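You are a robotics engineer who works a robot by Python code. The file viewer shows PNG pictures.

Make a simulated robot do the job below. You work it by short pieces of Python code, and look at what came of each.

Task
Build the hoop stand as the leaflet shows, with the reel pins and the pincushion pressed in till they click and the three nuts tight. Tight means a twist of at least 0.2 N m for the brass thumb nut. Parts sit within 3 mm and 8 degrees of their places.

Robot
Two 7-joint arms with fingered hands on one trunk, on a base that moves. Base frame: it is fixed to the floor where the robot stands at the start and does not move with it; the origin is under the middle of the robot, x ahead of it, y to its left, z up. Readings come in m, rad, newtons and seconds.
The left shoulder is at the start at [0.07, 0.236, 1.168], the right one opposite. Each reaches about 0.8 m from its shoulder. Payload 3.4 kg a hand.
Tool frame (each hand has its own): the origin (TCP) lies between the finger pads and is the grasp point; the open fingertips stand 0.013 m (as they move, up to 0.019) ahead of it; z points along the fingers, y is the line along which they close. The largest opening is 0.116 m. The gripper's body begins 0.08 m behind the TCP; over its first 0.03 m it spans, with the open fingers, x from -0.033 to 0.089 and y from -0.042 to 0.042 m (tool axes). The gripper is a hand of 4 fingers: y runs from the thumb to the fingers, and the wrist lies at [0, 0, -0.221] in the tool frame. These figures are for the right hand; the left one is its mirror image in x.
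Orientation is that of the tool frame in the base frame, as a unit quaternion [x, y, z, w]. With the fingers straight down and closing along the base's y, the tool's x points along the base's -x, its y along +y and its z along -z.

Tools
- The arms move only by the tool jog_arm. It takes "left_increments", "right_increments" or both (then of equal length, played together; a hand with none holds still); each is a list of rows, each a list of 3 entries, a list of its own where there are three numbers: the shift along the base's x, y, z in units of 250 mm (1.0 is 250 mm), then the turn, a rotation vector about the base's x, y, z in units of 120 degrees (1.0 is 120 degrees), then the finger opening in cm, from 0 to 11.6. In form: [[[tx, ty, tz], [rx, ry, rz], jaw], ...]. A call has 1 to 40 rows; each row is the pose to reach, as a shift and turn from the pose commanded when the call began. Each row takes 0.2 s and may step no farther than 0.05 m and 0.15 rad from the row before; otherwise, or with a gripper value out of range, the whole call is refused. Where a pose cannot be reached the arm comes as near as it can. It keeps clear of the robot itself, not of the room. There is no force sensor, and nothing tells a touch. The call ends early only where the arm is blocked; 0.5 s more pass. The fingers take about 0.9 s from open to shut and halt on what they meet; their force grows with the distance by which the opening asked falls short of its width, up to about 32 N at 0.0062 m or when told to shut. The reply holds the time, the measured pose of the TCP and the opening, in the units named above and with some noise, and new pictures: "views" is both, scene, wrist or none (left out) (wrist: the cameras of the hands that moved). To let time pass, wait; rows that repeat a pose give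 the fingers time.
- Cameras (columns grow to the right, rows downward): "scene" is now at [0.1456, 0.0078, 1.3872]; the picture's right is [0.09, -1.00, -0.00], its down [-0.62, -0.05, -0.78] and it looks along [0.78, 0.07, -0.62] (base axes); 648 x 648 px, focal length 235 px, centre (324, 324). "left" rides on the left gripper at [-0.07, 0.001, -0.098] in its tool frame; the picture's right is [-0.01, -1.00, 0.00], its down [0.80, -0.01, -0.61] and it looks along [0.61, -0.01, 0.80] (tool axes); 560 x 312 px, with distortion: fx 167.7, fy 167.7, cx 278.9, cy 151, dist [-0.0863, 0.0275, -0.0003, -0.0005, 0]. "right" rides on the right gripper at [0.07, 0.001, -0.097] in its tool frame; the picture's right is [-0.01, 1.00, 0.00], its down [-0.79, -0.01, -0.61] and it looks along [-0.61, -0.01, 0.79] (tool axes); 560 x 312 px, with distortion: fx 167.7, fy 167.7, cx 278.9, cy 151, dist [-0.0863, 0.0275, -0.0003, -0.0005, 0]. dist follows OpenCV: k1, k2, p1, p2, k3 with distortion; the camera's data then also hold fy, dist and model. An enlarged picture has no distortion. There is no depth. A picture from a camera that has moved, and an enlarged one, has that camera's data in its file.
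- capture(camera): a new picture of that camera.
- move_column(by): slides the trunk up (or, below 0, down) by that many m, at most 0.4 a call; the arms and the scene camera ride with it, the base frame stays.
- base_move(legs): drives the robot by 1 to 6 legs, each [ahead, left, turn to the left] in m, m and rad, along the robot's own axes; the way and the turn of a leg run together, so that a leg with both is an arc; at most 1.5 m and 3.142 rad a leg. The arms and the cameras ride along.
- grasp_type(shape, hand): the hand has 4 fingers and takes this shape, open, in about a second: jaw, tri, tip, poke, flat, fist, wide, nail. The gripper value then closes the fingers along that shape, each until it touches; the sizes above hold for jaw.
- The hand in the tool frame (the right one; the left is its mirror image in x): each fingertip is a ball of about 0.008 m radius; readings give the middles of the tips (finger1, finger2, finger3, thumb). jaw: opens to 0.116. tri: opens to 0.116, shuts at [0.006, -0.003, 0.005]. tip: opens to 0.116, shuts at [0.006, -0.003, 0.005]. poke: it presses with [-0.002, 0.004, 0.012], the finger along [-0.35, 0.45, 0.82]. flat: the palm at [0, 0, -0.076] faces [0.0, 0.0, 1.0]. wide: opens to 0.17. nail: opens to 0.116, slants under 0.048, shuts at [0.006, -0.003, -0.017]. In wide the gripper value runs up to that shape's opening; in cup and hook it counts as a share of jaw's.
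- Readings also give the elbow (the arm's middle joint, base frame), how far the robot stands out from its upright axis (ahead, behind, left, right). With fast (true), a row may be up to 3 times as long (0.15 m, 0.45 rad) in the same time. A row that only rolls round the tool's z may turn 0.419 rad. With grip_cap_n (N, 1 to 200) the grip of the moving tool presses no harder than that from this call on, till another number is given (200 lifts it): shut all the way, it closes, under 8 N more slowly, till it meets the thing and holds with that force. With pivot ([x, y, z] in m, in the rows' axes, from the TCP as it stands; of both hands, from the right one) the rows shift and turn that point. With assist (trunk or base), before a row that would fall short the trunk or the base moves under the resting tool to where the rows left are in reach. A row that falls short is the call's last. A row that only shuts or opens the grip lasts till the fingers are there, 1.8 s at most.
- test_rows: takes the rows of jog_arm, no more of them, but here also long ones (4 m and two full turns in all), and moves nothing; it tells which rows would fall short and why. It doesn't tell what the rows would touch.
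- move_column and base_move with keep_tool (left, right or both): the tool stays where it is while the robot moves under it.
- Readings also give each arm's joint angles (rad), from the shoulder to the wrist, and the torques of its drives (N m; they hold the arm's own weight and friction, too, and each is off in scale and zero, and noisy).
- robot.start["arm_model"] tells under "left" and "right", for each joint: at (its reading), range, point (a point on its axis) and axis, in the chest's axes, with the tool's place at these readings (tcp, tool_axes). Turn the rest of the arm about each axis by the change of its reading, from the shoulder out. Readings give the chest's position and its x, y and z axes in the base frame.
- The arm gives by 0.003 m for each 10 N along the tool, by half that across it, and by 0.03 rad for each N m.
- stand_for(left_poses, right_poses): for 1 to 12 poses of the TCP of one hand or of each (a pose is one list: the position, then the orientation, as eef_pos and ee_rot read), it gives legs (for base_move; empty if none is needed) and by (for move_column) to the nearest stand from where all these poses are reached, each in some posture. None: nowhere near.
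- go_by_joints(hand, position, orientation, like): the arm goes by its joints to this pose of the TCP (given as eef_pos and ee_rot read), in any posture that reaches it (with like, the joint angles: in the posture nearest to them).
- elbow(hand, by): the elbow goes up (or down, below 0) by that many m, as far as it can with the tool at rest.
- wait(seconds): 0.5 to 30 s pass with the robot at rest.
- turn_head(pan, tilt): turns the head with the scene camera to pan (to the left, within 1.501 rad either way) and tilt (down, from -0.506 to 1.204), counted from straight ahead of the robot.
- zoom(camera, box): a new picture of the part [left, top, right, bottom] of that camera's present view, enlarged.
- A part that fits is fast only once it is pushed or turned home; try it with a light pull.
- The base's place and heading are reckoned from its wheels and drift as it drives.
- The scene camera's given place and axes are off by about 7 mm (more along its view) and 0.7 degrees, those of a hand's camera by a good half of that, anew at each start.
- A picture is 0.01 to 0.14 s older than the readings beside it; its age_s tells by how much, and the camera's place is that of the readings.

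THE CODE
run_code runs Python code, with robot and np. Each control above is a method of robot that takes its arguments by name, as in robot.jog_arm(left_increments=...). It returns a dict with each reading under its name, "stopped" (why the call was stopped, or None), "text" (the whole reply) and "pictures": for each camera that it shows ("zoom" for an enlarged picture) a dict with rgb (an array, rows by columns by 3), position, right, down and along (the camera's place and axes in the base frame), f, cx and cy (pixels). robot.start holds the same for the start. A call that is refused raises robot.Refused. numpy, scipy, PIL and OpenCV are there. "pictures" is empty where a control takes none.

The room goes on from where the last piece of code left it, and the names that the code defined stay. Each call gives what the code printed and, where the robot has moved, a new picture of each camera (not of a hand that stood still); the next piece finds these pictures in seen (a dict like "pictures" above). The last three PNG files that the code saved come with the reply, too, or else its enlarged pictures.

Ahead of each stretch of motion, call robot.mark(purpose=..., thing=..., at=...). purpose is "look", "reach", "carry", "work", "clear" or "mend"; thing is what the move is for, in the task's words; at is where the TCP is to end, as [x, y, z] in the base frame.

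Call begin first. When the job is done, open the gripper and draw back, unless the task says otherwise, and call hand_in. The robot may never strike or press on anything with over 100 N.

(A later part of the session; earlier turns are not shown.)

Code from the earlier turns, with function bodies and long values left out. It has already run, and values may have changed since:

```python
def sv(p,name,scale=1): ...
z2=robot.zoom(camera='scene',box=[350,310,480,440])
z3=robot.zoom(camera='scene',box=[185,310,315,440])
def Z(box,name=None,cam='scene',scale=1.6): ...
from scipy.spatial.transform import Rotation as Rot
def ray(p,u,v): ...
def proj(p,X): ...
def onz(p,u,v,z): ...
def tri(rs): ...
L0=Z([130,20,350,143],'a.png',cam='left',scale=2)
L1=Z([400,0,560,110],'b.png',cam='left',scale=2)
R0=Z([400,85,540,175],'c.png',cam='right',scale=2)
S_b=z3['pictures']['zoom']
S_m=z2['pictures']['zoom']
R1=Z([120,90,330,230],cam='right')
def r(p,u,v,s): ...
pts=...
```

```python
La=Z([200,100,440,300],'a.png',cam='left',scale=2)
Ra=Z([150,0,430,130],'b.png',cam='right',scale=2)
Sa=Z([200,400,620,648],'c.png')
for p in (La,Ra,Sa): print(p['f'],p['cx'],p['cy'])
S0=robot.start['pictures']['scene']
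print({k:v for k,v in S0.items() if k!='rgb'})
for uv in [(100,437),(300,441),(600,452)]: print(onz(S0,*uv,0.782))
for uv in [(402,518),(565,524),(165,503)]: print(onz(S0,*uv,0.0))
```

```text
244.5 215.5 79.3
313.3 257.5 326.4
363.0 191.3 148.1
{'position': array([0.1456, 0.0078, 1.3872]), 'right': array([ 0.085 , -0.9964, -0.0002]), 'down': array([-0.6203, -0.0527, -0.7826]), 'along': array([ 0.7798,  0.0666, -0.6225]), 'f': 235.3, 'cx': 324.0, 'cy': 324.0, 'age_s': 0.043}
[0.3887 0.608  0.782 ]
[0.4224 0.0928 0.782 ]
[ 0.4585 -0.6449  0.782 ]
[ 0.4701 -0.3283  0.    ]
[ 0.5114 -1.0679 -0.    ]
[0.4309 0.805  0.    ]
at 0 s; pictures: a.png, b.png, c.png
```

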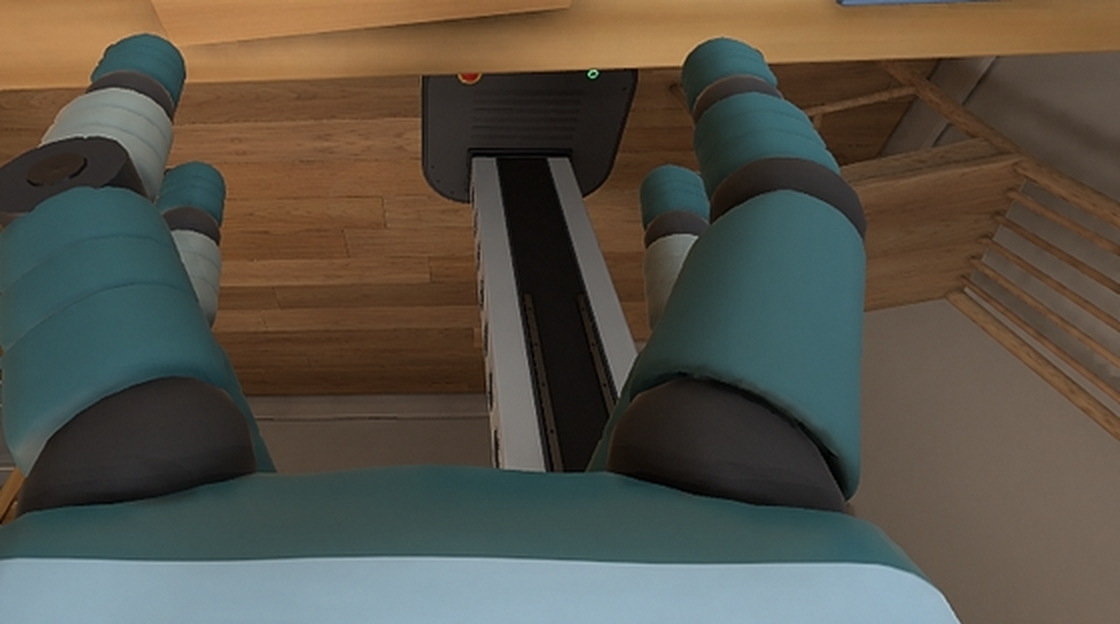

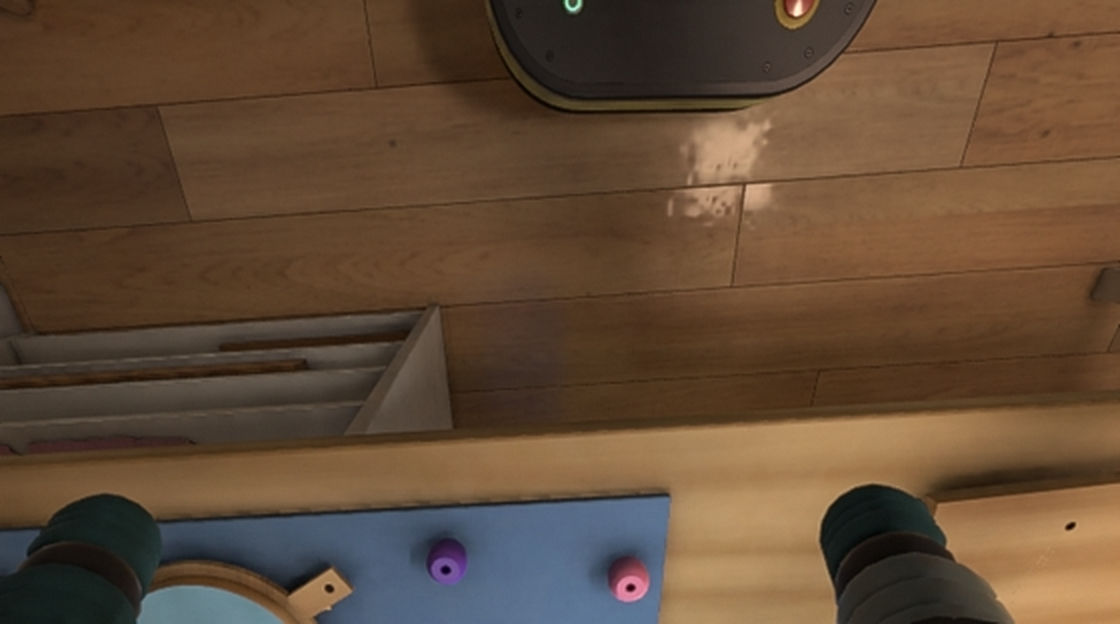

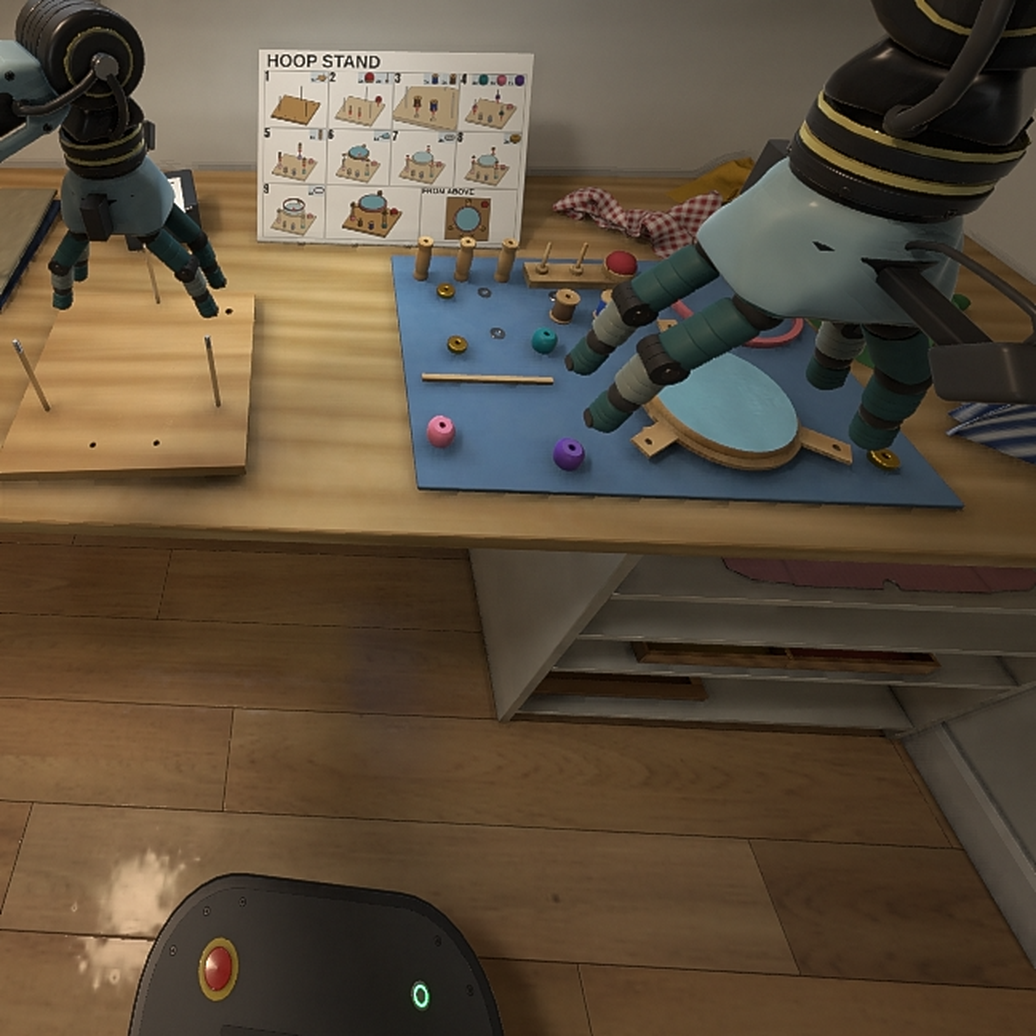

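```python
print(onz(La,520/2,157/2,0.25), onz(La,470/2,157/2,0.25), onz(La,570/2,157/2,0.25))
S_h=Z([440,310,600,450])
print('nutC',onz(S_h,772/1.6,731/1.6,0.80),'hoopB',onz(S_h,642/1.6,709/1.6,0.81),'hoopA',onz(S_h,149/1.6,693/1.6,0.81),'hoopC',onz(S_h,205/1.6,390/1.6,0.81))
print('ring',onz(S_h,555/1.6,385/1.6,0.795),onz(S_h,450/1.6,435/1.6,0.795),onz(S_h,225/1.6,335/1.6,0.795),'cush',onz(S_h,78/1.6,215/1.6,0.835))
print('farbase',onz(S_b,631/1.6,323/1.6,0.799),'holeC',onz(S_b,858.5/1.6,352.5/1.6,0.799),'corner',onz(S_b,944/1.6,289/1.6,0.799))
from scipy.optimize import least_squares
AM=robot.start['arm_model']
def fk(hand,q):
    m=AM[hand]; R=np.eye(3); t=np.zeros(3); pts=[]
    for i in range(7):
        a=np.array(m['axis'][i]);a/=np.linalg.norm(a); p=np.array(m['point'][i])
        pts.append(R@p+t)
        Ri=Rot.from_rotvec(a*(q[i]-m['at'][i])).as_matrix()
        t=R@(p-Ri@p)+t; R=R@Ri
    return R@np.array(m['tcp'])+t, R@np.array(m['tool_axes']).T, pts
R_down=np.diag([-1.,1,-1])
def Rz(a): return Rot.from_rotvec([0,0,a]).as_matrix()
def ik(hand,P,Rm,q0=None,free_yaw=False,w=0.003):
    m=AM[hand]; rg=np.array(m['range']); q0=np.array(m['at'] if q0 is None else q0)
    mid=rg.mean(1); half=(rg[:,1]-rg[:,0])/2
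    def f(q):
        p,R,_=fk(hand,q)
        e=(R[:,2]-Rm[:,2]) if free_yaw else Rot.from_matrix(R@Rm.T).as_rotvec()
        return np.r_[p-P,0.3*e,w*((q-mid)/half)**3]
    s=least_squares(f,np.clip(q0,rg[:,0]+.01,rg[:,1]-.01),bounds=(rg[:,0],rg[:,1]))
    return s.x,np.linalg.norm(s.fun[:6])
T={'pin1':(0.812,-0.283,0.83),'cush':(0.815,-0.39,0.83),'sp1':(0.808,-0.109,0.85),'pink':(0.535,-0.111,0.805),'purple':(0.518,-0.2475,0.805),'nutC':(0.52,-0.62,0.80),'hoop':(0.59,-0.45,0.82),'ring':(0.76,-0.53,0.80),'holeL':(0.488,0.2765,0.82),'holeR':(0.496,0.2065,0.82),'rodL':(0.528,0.346,0.82),'rodLup':(0.528,0.346,1.0),'rodF':(0.711,0.2665,0.83),'rodFup':(0.711,0.2665,1.0),'holeC':(0.71,0.16,0.83)}
def evalstand(bx,by,h,zc):
    out={}
    for k,P in T.items():
        Pc=Rz(-h)@(np.array(P)-[bx,by,0])-[0.0038,0,zc]
        q,e=ik('right',Pc,R_down,q0=[1.2,0.8,1.0,1.3,1.5,1.5,0],free_yaw=True)
        _,_,pts=fk('right',q)
        print(k,Pc.round(3),q.round(2),round(e,4),'elb',(pts[3]+[0,0,zc]).round(2))
evalstand(0.24,0.05,0.436,1.168)
```

```text
[-0.061  -0.0084  0.25  ] [-0.0618  0.1023  0.25  ] [-0.0602 -0.1191  0.25  ]
nutC [ 0.5489 -0.5993  0.8   ] hoopB [ 0.5481 -0.5418  0.81  ] hoopA [ 0.5383 -0.3395  0.81  ] hoopC [ 0.7187 -0.4325  0.81  ]
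ring [ 0.7528 -0.6283  0.795 ] [ 0.7123 -0.5553  0.795 ] [ 0.7763 -0.4711  0.795 ] cush [ 0.8235 -0.3961  0.835 ]
farbase [0.7154 0.268  0.799 ] holeC [0.7061 0.1646 0.799 ] corner [0.7484 0.1337 0.799 ]
pin1 [ 0.374 -0.543 -0.338] [1.61 0.01 1.98 1.57 1.52 1.17 0.46] 0.0 elb [ 0.34 -0.26  1.17]
cush [ 0.332 -0.642 -0.338] [1.48 0.33 1.88 1.27 1.57 1.28 0.32] 0.0 elb [ 0.32 -0.35  1.14]
sp1 [ 0.444 -0.384 -0.318] [ 2.03 -0.24  2.45  1.74  1.11  0.82  0.55] 0.0 elb [ 0.32 -0.19  1.27]
pink [ 0.196 -0.271 -0.363] [ 1.89 -0.4   2.57  2.51  2.06  0.92  1.59] 0.0544 elb [ 0.32 -0.14  1.23]
purple [ 0.123 -0.387 -0.363] [2.11 0.42 2.35 2.51 2.14 0.6  0.77] 0.0174 elb [ 0.28 -0.37  1.28]
nutC [-0.033 -0.726 -0.368] [ 2.17  1.32  1.8   1.11  0.99  0.95 -0.35] 0.0 elb [ 0.1  -0.51  1.19]
hoop [ 0.102 -0.601 -0.348] [2.   0.67 1.98 1.88 1.39 0.84 0.38] 0.0 elb [ 0.25 -0.43  1.24]
ring [ 0.223 -0.745 -0.368] [ 1.2   0.79  1.93  0.82  1.7   1.33 -0.25] 0.0 elb [ 0.22 -0.45  1.1 ]
holeL [ 0.317  0.101 -0.348] [ 1.17 -0.4   2.57  0.03  0.76  1.48  2.76] 0.2261 elb [ 0.3  -0.14  1.05]
holeR [ 0.294  0.034 -0.348] [ 1.15 -0.4   2.57  0.03  0.67  1.54  2.65] 0.2261 elb [ 0.29 -0.14  1.04]
rodL [ 0.382  0.147 -0.348] [ 1.22 -0.4   2.57  0.03  0.81  1.41  2.83] 0.2041 elb [ 0.3  -0.14  1.06]
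rodLup [ 0.382  0.147 -0.168] [ 1.67 -0.4   2.57  0.03  0.98  1.84  2.85] 0.2201 elb [ 0.33 -0.14  1.17]
rodF [ 0.515 -0.003 -0.338] [ 1.34 -0.4   2.57  0.03  0.55  1.43  2.25] 0.059 elb [ 0.31 -0.14  1.09]
rodFup [ 0.515 -0.003 -0.168] [ 1.69 -0.4   2.57  0.03  0.69  1.77  2.29] 0.0684 elb [ 0.33 -0.14  1.18]
holeC [ 0.469 -0.099 -0.338] [ 1.55 -0.4   2.57  0.55  0.67  1.32  2.25] 0.1109 elb [ 0.32 -0.14  1.14]
at 0 s; pictures: 018_zoom.png
```

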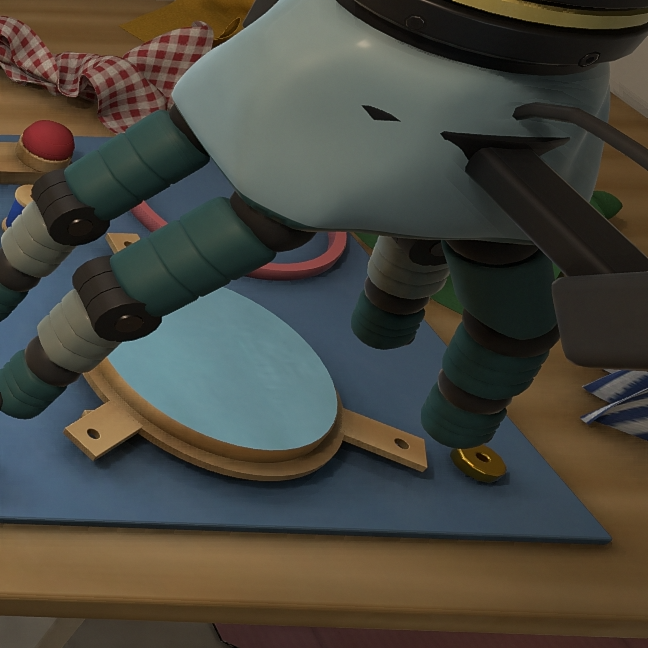

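```python
seeds=[AM['right']['at'],AM['left']['at'],[1.447,0.679,-1.189,1.534,-1.684,1.869,0.75],[1.2,0.8,-1.0,1.3,-1.5,1.5,0]]
def evalstand(bx,by,h,zc,seedlist=seeds):
    for k,P in T.items():
        Pc=Rz(-h)@(np.array(P)-[bx,by,0])-[0.0038,0,zc]
        res=[ik('right',Pc,R_down,q0=s,free_yaw=True) for s in seedlist[:2]]
        for q,e in res:
            _,Rm,pts=fk('right',q)
            yaw=np.degrees(np.arctan2(-Rm[1,0],-Rm[0,0]))
            print(k,Pc.round(3),q.round(2),round(e,4),'elb',(pts[3]+[0,0,zc]).round(2),'yaw',round(yaw))
evalstand(0.24,0.05,0.436,1.168)
```

```text
pin1 [ 0.374 -0.543 -0.338] [ 0.22  1.59 -0.6   1.57 -1.55  1.19 -0.31] 0.0 elb [ 0.09 -0.51  1.16] yaw 107
pin1 [ 0.374 -0.543 -0.338] [ 0.22  1.59 -0.6   1.57 -1.55  1.19 -0.32] 0.0 elb [ 0.09 -0.51  1.16] yaw 107
cush [ 0.332 -0.642 -0.338] [ 0.09  1.67 -0.62  1.28 -1.3   1.1  -0.28] 0.0 elb [ 0.09 -0.51  1.18] yaw 83
cush [ 0.332 -0.642 -0.338] [ 0.09  1.67 -0.62  1.28 -1.3   1.1  -0.29] 0.0 elb [ 0.09 -0.51  1.18] yaw 84
sp1 [ 0.444 -0.384 -0.318] [-0.87  2.18  0.31  1.74 -1.23  0.9  -0.37] 0.0 elb [ 0.21 -0.46  1.25] yaw 134
sp1 [ 0.444 -0.384 -0.318] [ 1.2   1.29 -1.44  1.74 -1.71  1.37 -0.3 ] 0.0 elb [ 0.17 -0.49  1.13] yaw 134
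pink [ 0.196 -0.271 -0.363] [-0.84  1.76  0.01  2.51 -2.17  1.01  2.03] 0.0354 elb [ 0.12 -0.5   1.18] yaw 42
pink [ 0.196 -0.271 -0.363] [-0.2   1.56 -0.6   2.51 -2.2   1.16 -1.82] 0.0353 elb [ 0.09 -0.51  1.15] yaw -104
purple [ 0.123 -0.387 -0.363] [ 0.29  2.18 -1.51  2.51 -2.23  0.46 -1.42] 0.0174 elb [ 0.03 -0.48  1.3 ] yaw -145
purple [ 0.123 -0.387 -0.363] [ 0.29  2.18 -1.51  2.51 -2.23  0.46 -1.42] 0.0174 elb [ 0.03 -0.48  1.3 ] yaw -145
nutC [-0.033 -0.726 -0.368] [-0.31  1.81 -1.75  1.11  0.66  0.84  0.28] 0.0 elb [ 0.07 -0.51  1.21] yaw -46
nutC [-0.033 -0.726 -0.368] [-0.31  1.81 -1.75  1.11  0.66  0.84  0.27] 0.0 elb [ 0.07 -0.51  1.21] yaw -46
hoop [ 0.102 -0.601 -0.348] [ 0.12  2.23 -1.51  1.88 -0.45  0.39  0.44] 0.0 elb [ 0.05 -0.47  1.31] yaw 1
hoop [ 0.102 -0.601 -0.348] [ 0.11  2.23 -1.51  1.88 -0.45  0.39  0.44] 0.0 elb [ 0.05 -0.47  1.31] yaw 1
ring [ 0.223 -0.745 -0.368] [ 0.15  1.61 -0.96  0.82 -0.92  1.05 -0.24] 0.0 elb [ 0.09 -0.51  1.16] yaw 49
ring [ 0.223 -0.745 -0.368] [ 0.15  1.61 -0.96  0.82 -0.92  1.05 -0.24] 0.0 elb [ 0.09 -0.51  1.16] yaw 49
holeL [ 0.317  0.101 -0.348] [-1.15  2.57  0.96  2.32 -1.59  0.79 -0.45] 0.177 elb [ 0.29 -0.37  1.25] yaw -150
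holeL [ 0.317  0.101 -0.348] [ 1.38 -0.04 -1.8   1.63 -1.78  1.36 -0.36] 0.0 elb [ 0.33 -0.2   1.11] yaw -151
holeR [ 0.294  0.034 -0.348] [-1.15  2.57  0.91  2.36 -1.64  0.83 -0.45] 0.1256 elb [ 0.29 -0.37  1.25] yaw -147
holeR [ 0.294  0.034 -0.348] [ 1.43  0.18 -1.87  1.94 -1.82  1.32 -0.4 ] 0.0 elb [ 0.34 -0.26  1.12] yaw -144
rodL [ 0.382  0.147 -0.348] [-1.15  2.57  0.99  2.21 -1.52  0.76 -0.44] 0.2186 elb [ 0.29 -0.36  1.25] yaw -158
rodL [ 0.382  0.147 -0.348] [ 1.32 -0.23 -1.72  1.18 -1.76  1.4  -0.38] 0.0001 elb [ 0.32 -0.15  1.1 ] yaw -165
rodLup [ 0.382  0.147 -0.168] [-1.15  2.57  1.37  2.12 -1.28  1.1  -0.48] 0.1733 elb [ 0.29 -0.36  1.26] yaw -158
rodLup [ 0.382  0.147 -0.168] [ 1.85 -0.21 -1.69  1.27 -1.25  1.48 -0.32] 0.0001 elb [ 0.32 -0.15  1.24] yaw -169
rodF [ 0.515 -0.003 -0.338] [-1.15  2.57  0.88  1.89 -1.38  0.82 -0.45] 0.1401 elb [ 0.29 -0.37  1.25] yaw -179
rodF [ 0.515 -0.003 -0.338] [ 1.41  0.12 -1.72  1.13 -1.65  1.35 -0.32] 0.0 elb [ 0.34 -0.24  1.12] yaw 167
rodFup [ 0.515 -0.003 -0.168] [-1.15  2.57  1.25  1.77 -1.26  1.24 -0.48] 0.0963 elb [ 0.29 -0.36  1.26] yaw -179
rodFup [ 0.515 -0.003 -0.168] [ 1.82  0.15 -1.77  1.21 -1.28  1.51 -0.24] 0.0 elb [ 0.33 -0.25  1.23] yaw 163
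holeC [ 0.469 -0.099 -0.338] [-1.15  2.57  0.78  1.89 -1.37  0.86 -0.46] 0.061 elb [ 0.29 -0.37  1.25] yaw -180
holeC [ 0.469 -0.099 -0.338] [ 1.42  0.53 -1.74  1.62 -1.71  1.33 -0.29] 0.0 elb [ 0.31 -0.35  1.13] yaw 171
at 0 s; pictures: none, as the robot has not moved
```

```python
K0={}
K0['holder']=Z([408,318,462,372],'a.png')
K0['nuts']=Z([362,320,416,374],'b.png')
K0['hoop']=Z([450,345,558,453],'c.png')
for k,p in K0.items(): print(k,p['f'],p['cx'],p['cy'])
T['nutC']=(0.549,-0.599,0.80);T['ring']=(0.77,-0.555,0.80);T['hoop']=(0.6,-0.44,0.82)
evalstand(0.211,0.039,0.524,1.168,[[1.447,0.679,-1.6,1.534,-1.684,1.4,0.]])
for q4 in (0.035,0.3,0.6,2.513):
    q=list(AM['right']['at']);q[3]=q4;_,_,pts=fk('right',q);print(q4,np.linalg.norm(pts[5]-pts[1]))
```

```text
holder 2823.1 -1008.0 72.0
nuts 2823.1 -456.0 48.0
hoop 1411.6 -756.0 -126.0
pin1 [ 0.355 -0.58  -0.338] [ 0.05  1.68 -0.54  1.49 -1.4   1.1  -0.29] 0.0 elb [ 0.09 -0.51  1.19] yaw 98
cush [ 0.305 -0.674 -0.338] [ 0.11  1.7  -0.73  1.18 -1.18  1.07 -0.26] 0.0 elb [ 0.09 -0.51  1.19] yaw 74
sp1 [ 0.439 -0.427 -0.318] [ 1.14  1.35 -1.37  1.68 -1.69  1.36 -0.3 ] 0.0 elb [ 0.15 -0.5   1.14] yaw 126
pink [ 0.202 -0.292 -0.363] [-0.24  1.75 -0.58  2.51 -2.14  0.98 -1.72] 0.0273 elb [ 0.1  -0.51  1.19] yaw -110
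purple [ 0.119 -0.402 -0.363] [ 0.36  2.22 -1.57  2.51 -2.2   0.45 -1.33] 0.009 elb [ 0.02 -0.47  1.3 ] yaw -154
nutC [-0.03  -0.722 -0.368] [-0.3   1.83 -1.74  1.14  0.65  0.82  0.29] 0.0 elb [ 0.07 -0.51  1.21] yaw -47
hoop [ 0.093 -0.609 -0.348] [ 0.07  2.22 -1.52  1.84 -0.3   0.4   0.44] 0.0 elb [ 0.06 -0.47  1.31] yaw -8
ring [ 0.183 -0.794 -0.368] [ 0.5   1.35 -1.08  0.21 -1.05  1.25 -0.47] 0.007 elb [ 0.12 -0.5   1.1 ] yaw 44
holeL [ 0.355  0.067 -0.348] [ 1.4   0.07 -1.81  1.64 -1.75  1.34 -0.35] 0.0 elb [ 0.34 -0.23  1.12] yaw -158
holeR [ 0.327  0.002 -0.348] [ 1.43  0.3  -1.86  1.94 -1.81  1.32 -0.39] 0.0 elb [ 0.33 -0.29  1.12] yaw -151
rodL [ 0.424  0.107 -0.348] [ 1.35 -0.12 -1.73  1.18 -1.72  1.37 -0.36] 0.0 elb [ 0.33 -0.17  1.11] yaw -173
rodLup [ 0.424  0.107 -0.168] [ 1.85 -0.1  -1.72  1.27 -1.25  1.49 -0.33] 0.0 elb [ 0.33 -0.18  1.24] yaw -175
rodF [ 0.543 -0.053 -0.338] [ 1.41  0.21 -1.71  1.09 -1.64  1.35 -0.31] 0.0 elb [ 0.34 -0.27  1.12] yaw 159
rodFup [ 0.543 -0.053 -0.168] [ 1.81  0.24 -1.78  1.17 -1.3   1.52 -0.2 ] 0.0 elb [ 0.33 -0.27  1.23] yaw 153
holeC [ 0.489 -0.145 -0.338] [ 1.41  0.63 -1.71  1.58 -1.71  1.34 -0.29] 0.0 elb [ 0.3  -0.37  1.13] yaw 163
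0.035 0.5778111670627728
0.3 0.5790026005713295
0.6 0.5681409088998592
2.513 0.23461084336127416
at 0 s; pictures: a.png, b.png, c.png
```

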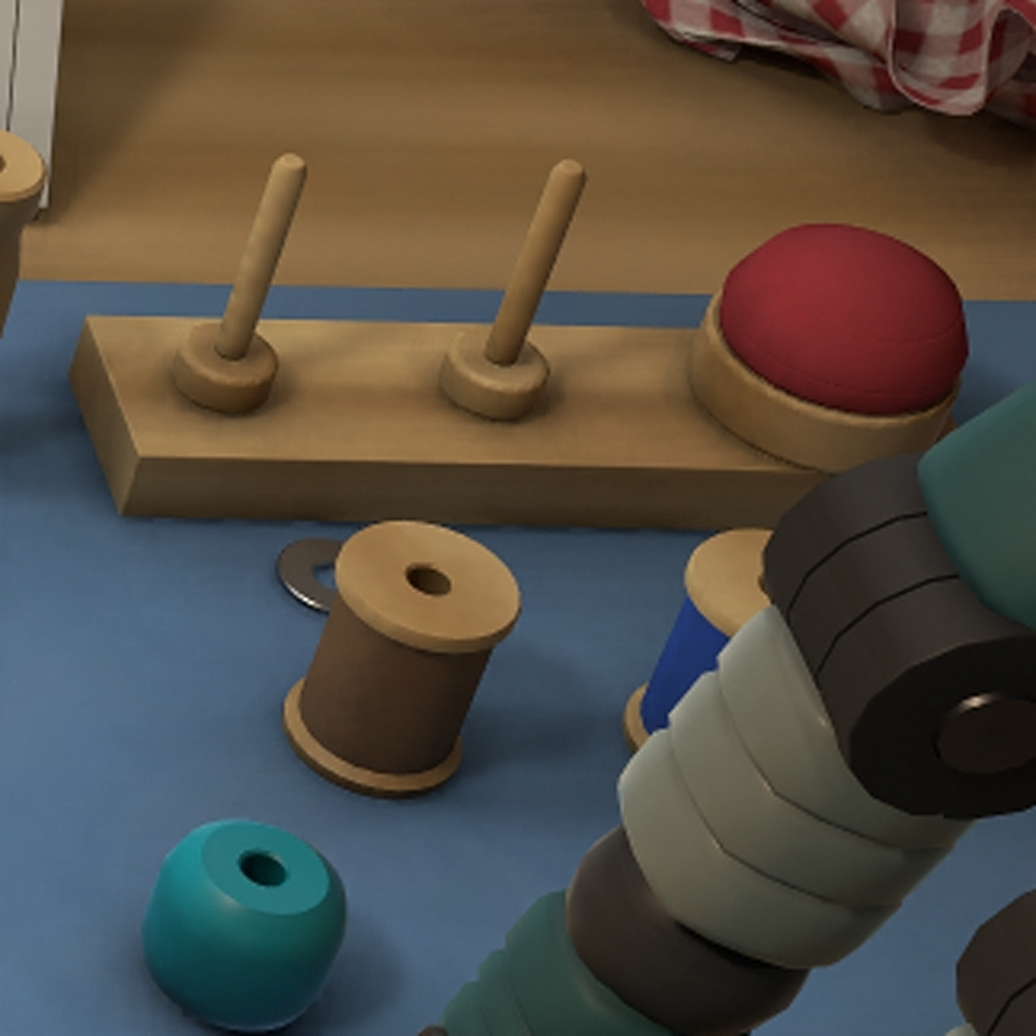

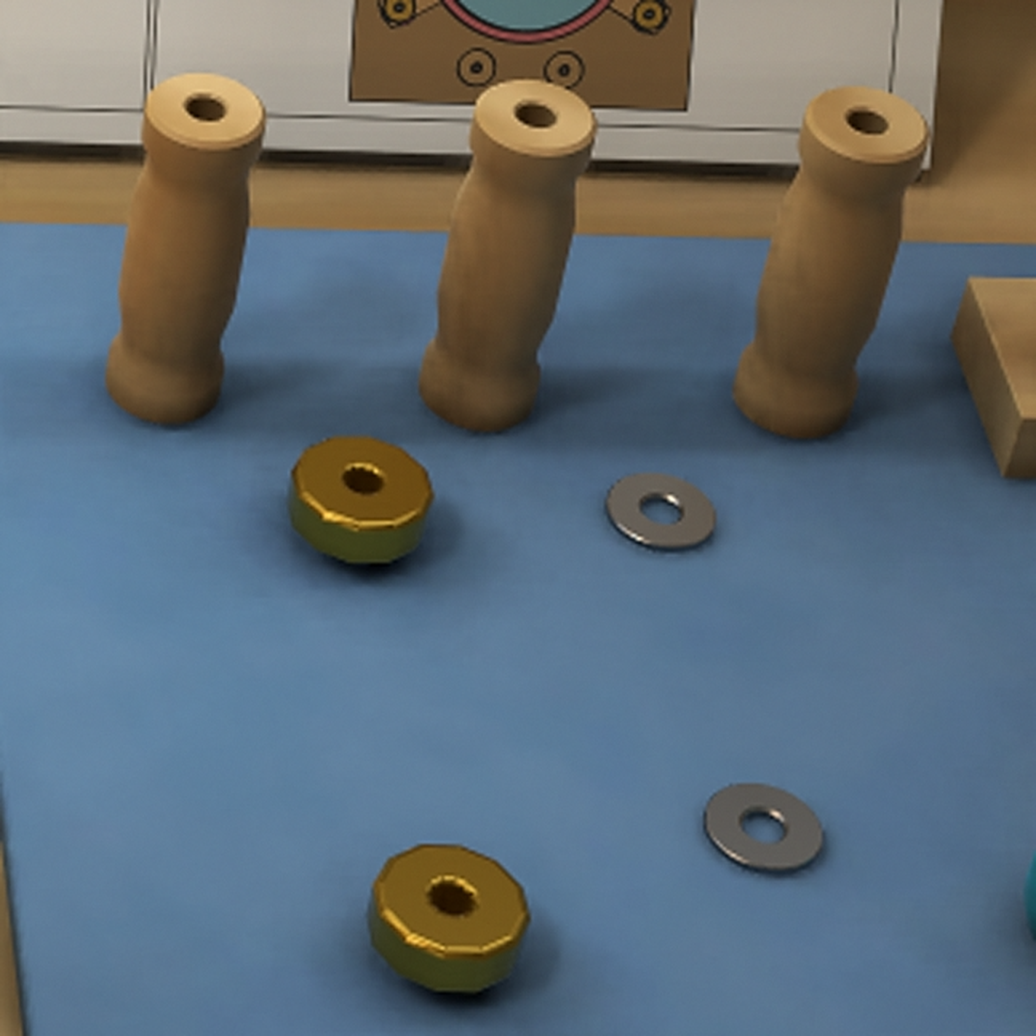

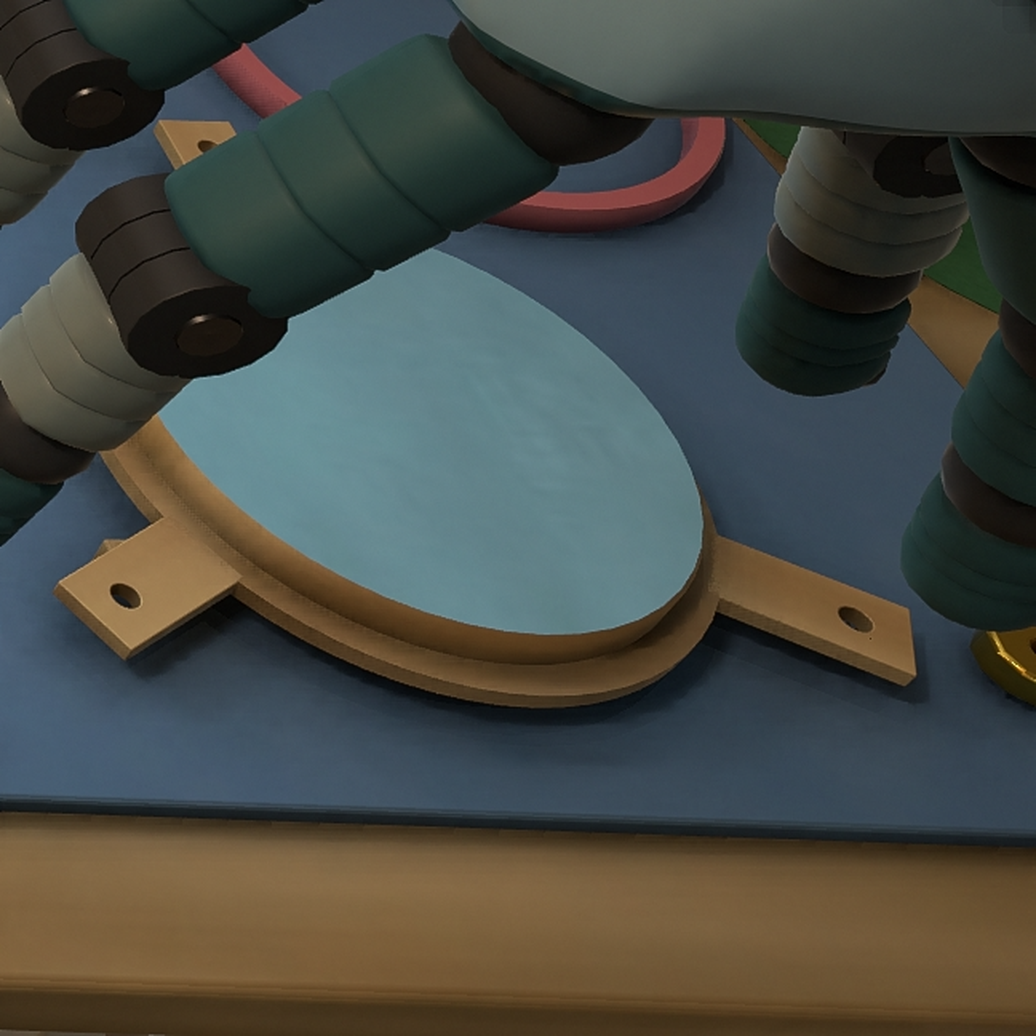

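```python
robot.mark(purpose='reach',thing='reel pin',at=[0.62,0.035,1.117])
r1=robot.base_move(legs=[[0.2174,-0.033,0.524]])
print(r1['text'])
r2=robot.turn_head(pan=-0.68,tilt=0.95)
print(r2['text'])
last=r2
```

```text
time_s: 2.6
left_eef_pos: [0.5719, 0.4499, 1.0152]
left_ee_rot: [-0.256, 0.967, 0.0, -0.001]
left_gripper_width: 0.1157
left_shape: jaw
left_fingertips: [[-0.0187, 0.0661, 0.005], [0.0192, 0.0663, 0.005], [0.0185, -0.0662, 0.0051], [-0.0194, -0.0664, 0.0052]]
left_joint angles: [1.447, 0.677, -1.189, 1.532, -1.684, 1.869, -0.752]
left_joint torques: [12.33, 0.72, 6.16, 0.6, -0.08, -0.02, -0.13]
left_elbow: [0.2835, 0.5093, 1.1547]
right_eef_pos: [0.6262, 0.0319, 1.119]
right_ee_rot: [-0.256, 0.967, 0.001, -0.001]
right_gripper_width: 0.116
right_shape: jaw
right_fingertips: [[0.0195, 0.0663, 0.005], [-0.0184, 0.0654, 0.0052], [-0.0189, -0.0654, 0.005], [0.0189, -0.0659, 0.005]]
right_joint angles: [-0.14, 2.496, 0.546, 2.101, -0.641, 1.332, 2.32]
right_joint torques: [5.57, 2.42, 3.43, -4.78, 0.02, -0.03, -0.01]
right_elbow: [0.5166, -0.2505, 1.3923]
trunk travel left (down, up): [-0.675, 0.265]
robot x, y, heading: [0.2161, 0.0229, 0.522]
stands out: [0.617, 0.263, 0.462, 0.463]
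chest position: [0.2166, 0.0249, 1.1686]
chest axes: [[0.8689, 0.4949, -0.002], [-0.4949, 0.8689, 0.0], [0.0017, 0.001, 1.0]]
head pan, tilt: [0.086, 0.67]
time_s: 4.1
left_eef_pos: [0.5717, 0.4507, 1.0147]
left_ee_rot: [-0.256, 0.967, 0.0, -0.001]
left_gripper_width: 0.1157
left_shape: jaw
left_fingertips: [[-0.0187, 0.0661, 0.005], [0.0192, 0.0663, 0.005], [0.0185, -0.0662, 0.0051], [-0.0194, -0.0664, 0.0052]]
left_joint angles: [1.447, 0.677, -1.189, 1.531, -1.684, 1.869, -0.752]
left_joint torques: [12.56, 1.38, 6.76, 1.22, -0.07, 0.07, -0.1]
left_elbow: [0.2835, 0.5093, 1.1547]
right_eef_pos: [0.6256, 0.0314, 1.1177]
right_ee_rot: [-0.256, 0.967, 0.001, -0.001]
right_gripper_width: 0.116
right_shape: jaw
right_fingertips: [[0.0195, 0.0663, 0.005], [-0.0184, 0.0654, 0.0052], [-0.0189, -0.0654, 0.005], [0.0189, -0.0659, 0.005]]
right_joint angles: [-0.141, 2.498, 0.546, 2.1, -0.641, 1.332, 2.32]
right_joint torques: [6.27, 2.51, 3.43, -4.37, 0.04, 0.0, 0.02]
right_elbow: [0.5166, -0.2505, 1.3923]
trunk travel left (down, up): [-0.675, 0.265]
robot x, y, heading: [0.2161, 0.0229, 0.522]
stands out: [0.617, 0.263, 0.461, 0.462]
chest position: [0.217, 0.025, 1.1676]
chest axes: [[0.8689, 0.4949, -0.0025], [-0.4949, 0.8689, 0.0], [0.0022, 0.0012, 1.0]]
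head pan, tilt: [-0.681, 0.948]
at 4 s; pictures: scene, right, left
```

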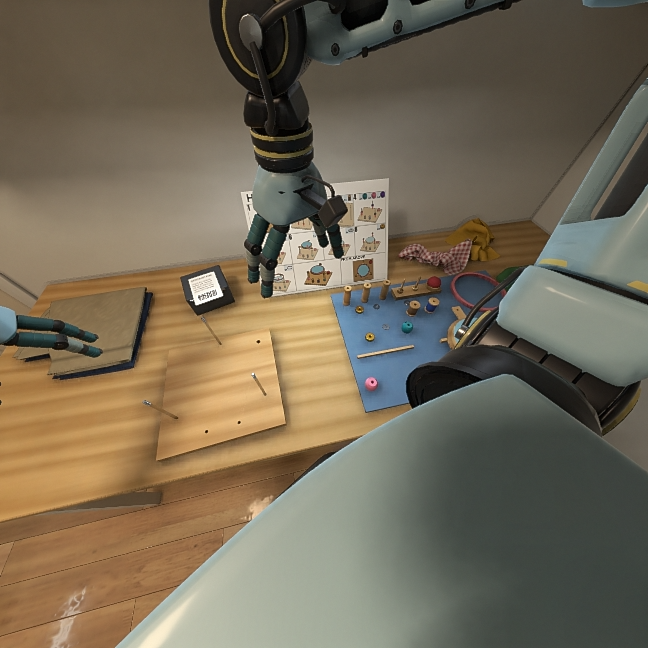

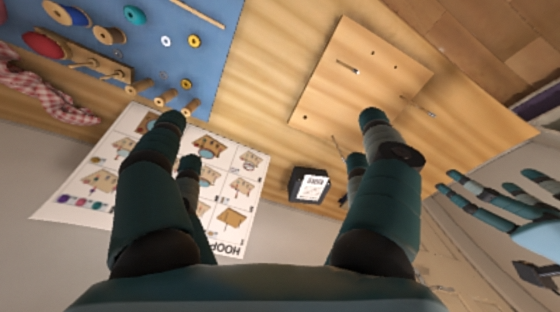

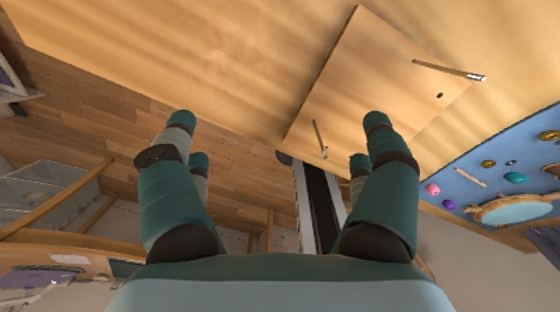

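```python
c1=robot.capture(camera='right'); print(c1.keys()); print(c1['text']); 
c2=robot.capture(camera='right')
print(c1['pictures']['right']['position'],c2['pictures']['right']['position'],seen['right']['position'],r2['right_eef_pos'],r2['right_ee_rot'])
def camR(p): return np.c_[p['right'],p['down'],p['along']]
def projd(p,X):
    d=camR(p).T@(np.array(X)-p['position']); x,y=d[0]/d[2],d[1]/d[2]
    if 'dist' in p:
        k1,k2,p1,p2,k3=p['dist']; r2_=x*x+y*y; g=1+k1*r2_+k2*r2_**2
        x,y=x*g+2*p1*x*y+p2*(r2_+2*x*x),y*g+p1*(r2_+2*y*y)+2*p2*x*y
    return np.array([p['cx']+p['f']*x,p['cy']+p['f']*y])
CUR={}
def cap(cam):
    CUR[cam]=robot.capture(camera=cam)['pictures'][cam]; return CUR[cam]
def ZX(cam,X,zf=6,name=None,scale=None,fresh=True):
    p=cap(cam) if fresh else CUR[cam]
    H,W=p['rgb'].shape[:2]; u,v=projd(p,X); w,h=W/zf,H/zf
    l=np.clip(u-w/2,0,W-w); t=np.clip(v-h/2,0,H-h)
    z=robot.zoom(camera=cam,box=[float(l),float(t),float(l+w),float(t+h)])['pictures']['zoom']
    z['cam']=cam
    if name: sv(z,name,scale or (1.6 if cam=='scene' else 2))
    return z
a=ZX('scene',[0.58,0.24,0.83],4,'a.png'); b=ZX('scene',[0.73,-0.26,0.81],5,'b.png'); c=ZX('right',[0.76,-0.25,0.81],2.5,'c.png')
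for p in (a,b,c): print({k:v for k,v in p.items() if k!='rgb'})
```

```text
dict_keys(['stopped', 'text', 'taken', 'pictures'])
taken
[ 0.5648 -0.002   1.215 ] [ 0.5648 -0.002   1.215 ] [ 0.5648 -0.002   1.215 ] [0.6256, 0.0314, 1.1177] [-0.256, 0.967, 0.001, -0.001]
{'position': array([0.338 , 0.0377, 1.3634]), 'right': array([-0.1614, -0.9869,  0.0016]), 'down': array([-0.803 ,  0.1304, -0.5816]), 'along': array([ 0.5737, -0.0951, -0.8135]), 'f': 941.0, 'cx': 731.2, 'cy': 82.0, 'age_s': 0.035, 'cam': 'scene'}
{'position': array([0.338 , 0.0377, 1.3634]), 'right': array([-0.1614, -0.9869,  0.0016]), 'down': array([-0.803 ,  0.1304, -0.5816]), 'along': array([ 0.5737, -0.0951, -0.8135]), 'f': 1176.3, 'cx': -60.0, 'cy': 377.0, 'age_s': 0.035, 'cam': 'scene'}
{'position': array([ 0.5648, -0.002 ,  1.215 ]), 'right': array([-0.4867,  0.8735, -0.0008]), 'down': array([0.6956, 0.3881, 0.6045]), 'along': array([ 0.5284,  0.2937, -0.7966]), 'f': 386.9, 'cx': 613.5, 'cy': 372.2, 'age_s': 0.028, 'cam': 'right'}
at 4 s; pictures: a.png, b.png, c.png
```

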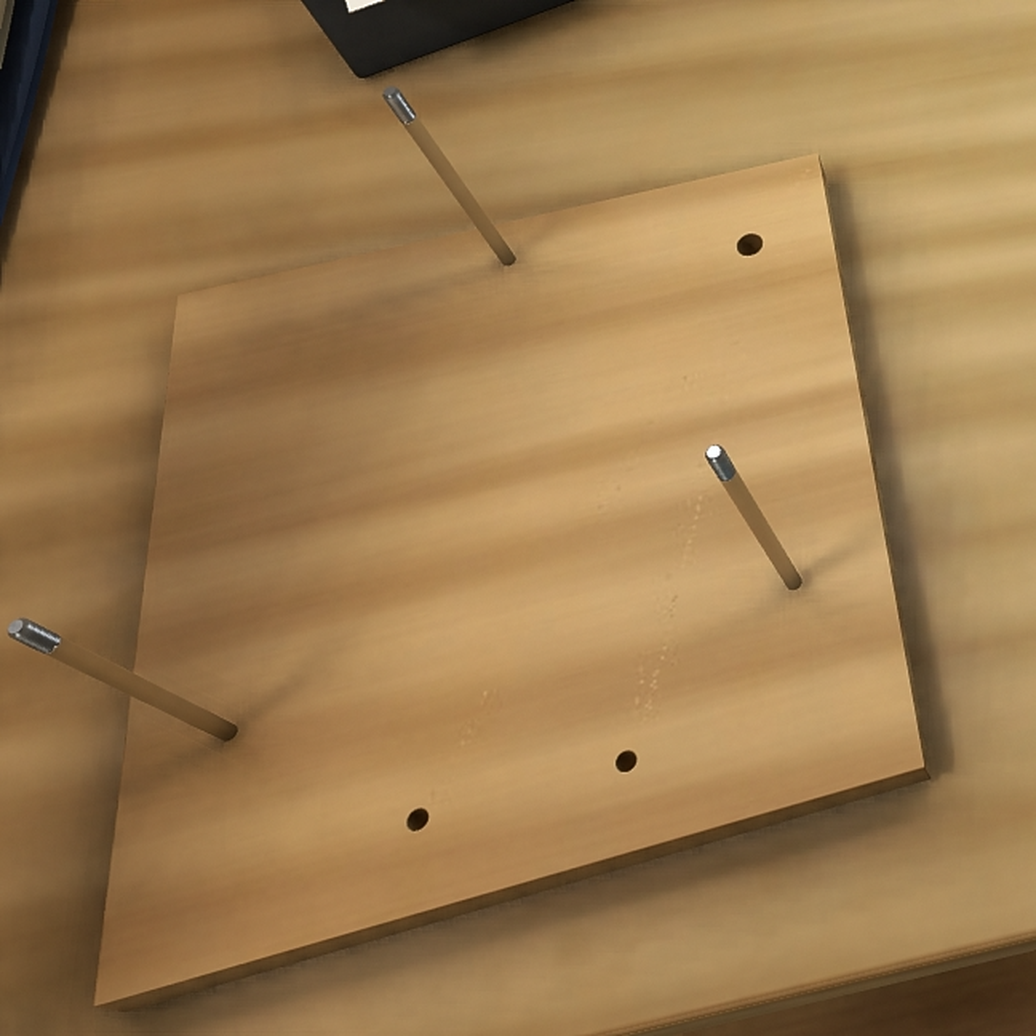

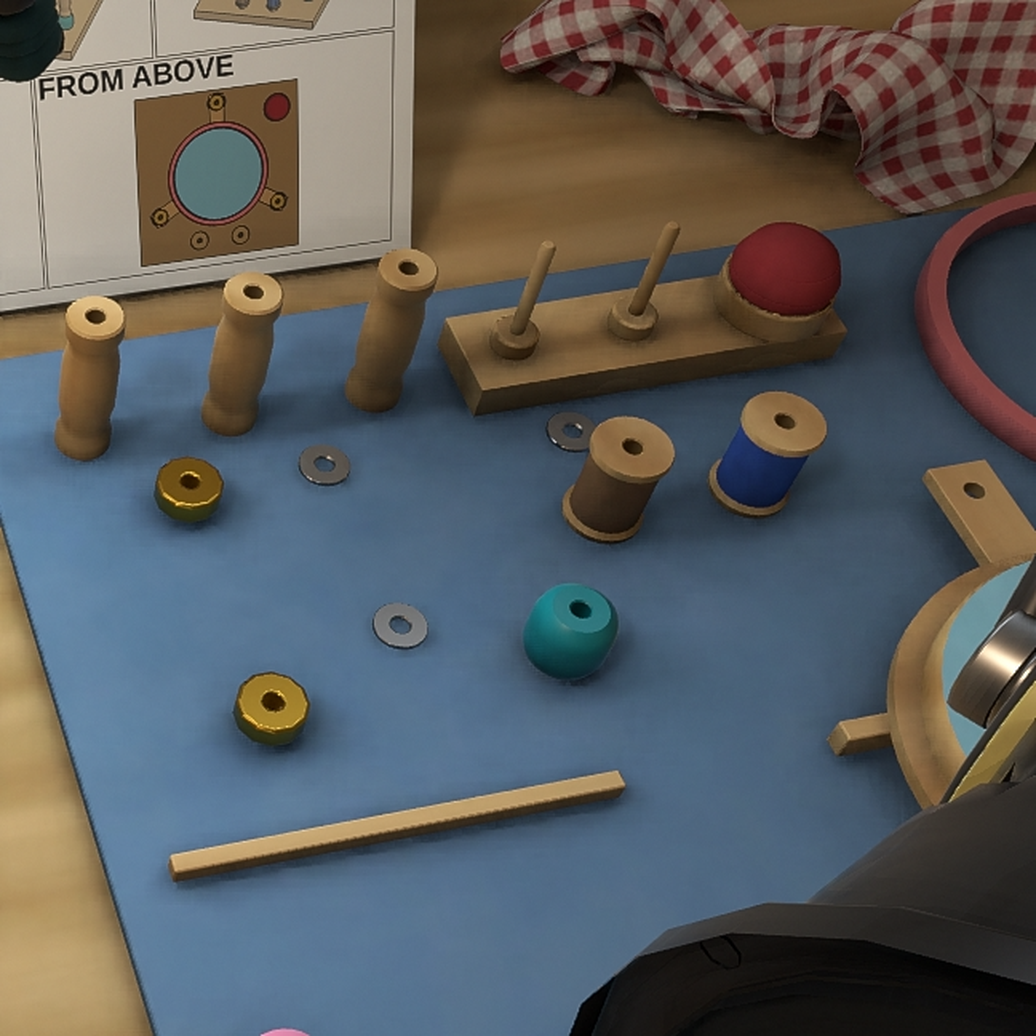

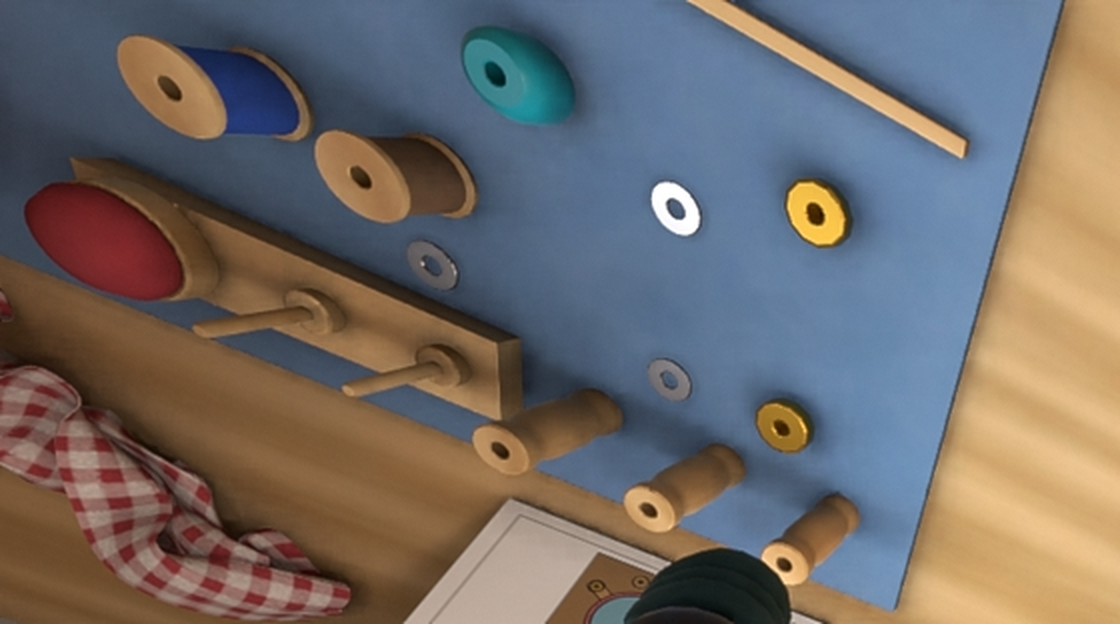

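```python
open('vis.py','w').write('''
import numpy as np, cv2
from scipy.ndimage import map_coordinates, gaussian_filter
from scipy.optimize import least_squares
from scipy.spatial.transform import Rotation as Rot
from PIL import Image, ImageDraw
def camR(p): return np.c_[p['right'],p['down'],p['along']]
def projN(p,X):
    d=(np.asarray(X)-p['position'])@camR(p)
    return np.stack([p['cx']+p['f']*d[...,0]/d[...,2],p['cy']+p['f']*d[...,1]/d[...,2]],-1)
def rect(p,X0,half,n=200):
    s=(np.arange(n)+.5)/n*2*half-half
    G=np.zeros((n,n,3)); G[...,0]=X0[0]-s[:,None]; G[...,1]=X0[1]-s[None,:]; G[...,2]=X0[2]
    uv=projN(p,G)-0.5
    return cv2.remap(np.asarray(p['rgb']).astype(np.float32),uv[...,0].astype(np.float32),uv[...,1].astype(np.float32),cv2.INTER_CUBIC,borderMode=cv2.BORDER_REPLICATE)
def fitcirc(p,X0,r0,search=0.004,dark=None,rtol=0.15,fixr=False,arc=None):
    """horizontal circle near X0; returns centre (3d on that plane), radius, quality, patch"""
    X0=np.array(X0,float); half=r0*1.5+search; n=240; res=2*half/n
    im=rect(p,X0,half,n); g=gaussian_filter(im,(max(1.0,0.04*r0/res),)*2+(0,))
    gy,gx=np.gradient(g,axis=0),np.gradient(g,axis=1)
    th=np.linspace(0,2*np.pi,72,endpoint=False)
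    if arc is not None: th=np.linspace(arc[0],arc[1],72)
    c,s=np.cos(th),np.sin(th)
    rp=r0/res; sp=int(search/res); st=max(1,int(rp/14))
    cs=np.arange(-sp,sp+1,st); CY,CX=np.meshgrid(cs,cs,indexing='ij'); best=(-1e9,)
    for rr in rp*(1+rtol*np.linspace(-1,1,7)):
        yy=np.clip(np.round(n/2-.5+CY[...,None]+rr*s).astype(int),0,n-1); xx=np.clip(np.round(n/2-.5+CX[...,None]+rr*c).astype(int),0,n-1)
        d=gy[yy,xx]*s[:,None]+gx[yy,xx]*c[:,None]
        e=np.linalg.norm(d,axis=-1) if dark is None else np.clip(d.sum(-1)*(1 if dark else -1),0,None)
        sc=np.sqrt(e).mean(-1); k=np.unravel_index(np.argmax(sc),sc.shape)
        if sc[k]>best[0]: best=(sc[k],n/2-.5+CY[k],n/2-.5+CX[k],rr)
    _,cy,cx,rr=best
    for it in range(2):
        w=max(2.0,rr*(0.16 if it==0 else 0.10)); w=min(w,0.0012/res+1); t=np.linspace(-w,w,41)
        yy=cy+(rr+t)[None]*s[:,None]; xx=cx+(rr+t)[None]*c[:,None]
        d=np.stack([map_coordinates(gy[...,k],[yy,xx],order=1)*s[:,None]+map_coordinates(gx[...,k],[yy,xx],order=1)*c[:,None] for k in range(3)],-1)
        e=np.linalg.norm(d,axis=-1) if dark is None else np.clip(d.sum(-1)*(1 if dark else -1),0,None)
        k=e.argmax(1); m=e.max(1); ok=(k>0)&(k<40)&(m>0.25*np.median(m))
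        if ok.sum()<8: break
        py=cy+(rr+t[k])*s; px=cx+(rr+t[k])*c
        f=lambda v:(np.hypot(py[ok]-v[0],px[ok]-v[1])-(rp if fixr else v[2]))
        sol=least_squares(f,[cy,cx,rr],loss='cauchy',f_scale=max(0.4,0.0001/res)); cy,cx,rr=sol.x
        if fixr: rr=rp
    try: q=(float(np.median(np.abs(sol.fun))*res*1000),float(ok.mean()))
    except Exception: q=(9,0)
    C=np.array([X0[0]-((cy+.5)*res-half),X0[1]-((cx+.5)*res-half),X0[2]])
    out=np.clip(im,0,255).astype(np.uint8).copy()
    for a in np.linspace(0,2*np.pi,24,endpoint=False): cv2.circle(out,(int(round(cx+rr*np.cos(a))),int(round(cy+rr*np.sin(a)))),1,(0,255,0),-1)
    cv2.drawMarker(out,(int(round(cx)),int(round(cy))),(255,0,0),cv2.MARKER_CROSS,7)
    return C,rr*res,q,out
def sheet(items,name,cols=5):
    if not items: return
    h,w=items[0][1].shape[:2]; rows=(len(items)+cols-1)//cols
    S=Image.new('RGB',(w*min(cols,len(items)),h*rows)); D=ImageDraw.Draw(S)
    for i,(t,im) in enumerate(items):
        S.paste(Image.fromarray(im),((i%cols)*w,(i//cols)*h)); D.text(((i%cols)*w+3,(i//cols)*h+3),t,fill=(255,255,0))
    S.save(name)
''')
exec(open('vis.py').read())
# first guesses in the present frame by two views
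P={}
for k,(u1,v1,u2,v2) in {'sp1':(95,317,784,565),'sp2':(253,292,649,510),'sp3':(408,268,501,451),'nutA':(272,701,816,214),'nutB':(190,481,782,428),'wA':(400,625,676,209),'wB':(325,465,670,379),'wC':(572,431,433,265),'teal':(581,609,495,74),'brown':(633,447,360,177),'blue':(785,421,170,87),'pin1':(548,244,346,391),'pin2':(673,225,196,331)}.items():
    X,e=tri([r(b,u1,v1,1.6),r(c,u2,v2,2)]); P[k]=X; print(k,X,np.round(np.array(e)*1000,1))
for k,(u,v,z_) in {'holeL':(417.5,819,.799),'holeR':(626,761,.799),'holeC':(749.5,244.5,.799),'tipL':(16,627,.92),'tipR':(714,452,.92),'tipF':(391,93,.92)}.items():
    P[k]=onz(a,u/1.6,v/1.6,z_); print(k,P[k])
```

```text
sp1 [ 0.8062 -0.1117  0.8644] [1.3 1.3]
sp2 [ 0.8055 -0.1699  0.8685] [0.7 0.7]
sp3 [ 0.8096 -0.2303  0.8668] [0.2 0.2]
nutA [ 0.6699 -0.1494  0.8042] [0.6 0.6]
nutB [ 0.7691 -0.1447  0.8077] [0.7 0.7]
wA [ 0.7016 -0.2091  0.7926] [0.5 0.5]
wB [ 0.7782 -0.2028  0.7952] [0.4 0.4]
wC [ 0.7784 -0.3037  0.7962] [0. 0.]
teal [ 0.6806 -0.2625  0.8195] [0. 0.]
brown [ 0.7383 -0.3005  0.8336] [0. 0.]
blue [ 0.7403 -0.3602  0.8343] [0.5 0.5]
pin1 [ 0.8112 -0.2848  0.8693] [0.3 0.3]
pin2 [ 0.814  -0.3355  0.8685] [0.2 0.2]
holeL [0.4883 0.2769 0.799 ]
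holeR [0.4961 0.2064 0.799 ]
holeC [0.7054 0.1629 0.799 ]
tipL [0.5288 0.348  0.92  ]
tipR [0.5514 0.1472 0.92  ]
tipF [0.7137 0.2663 0.92  ]
at 4 s; pictures: none, as the robot has not moved
```

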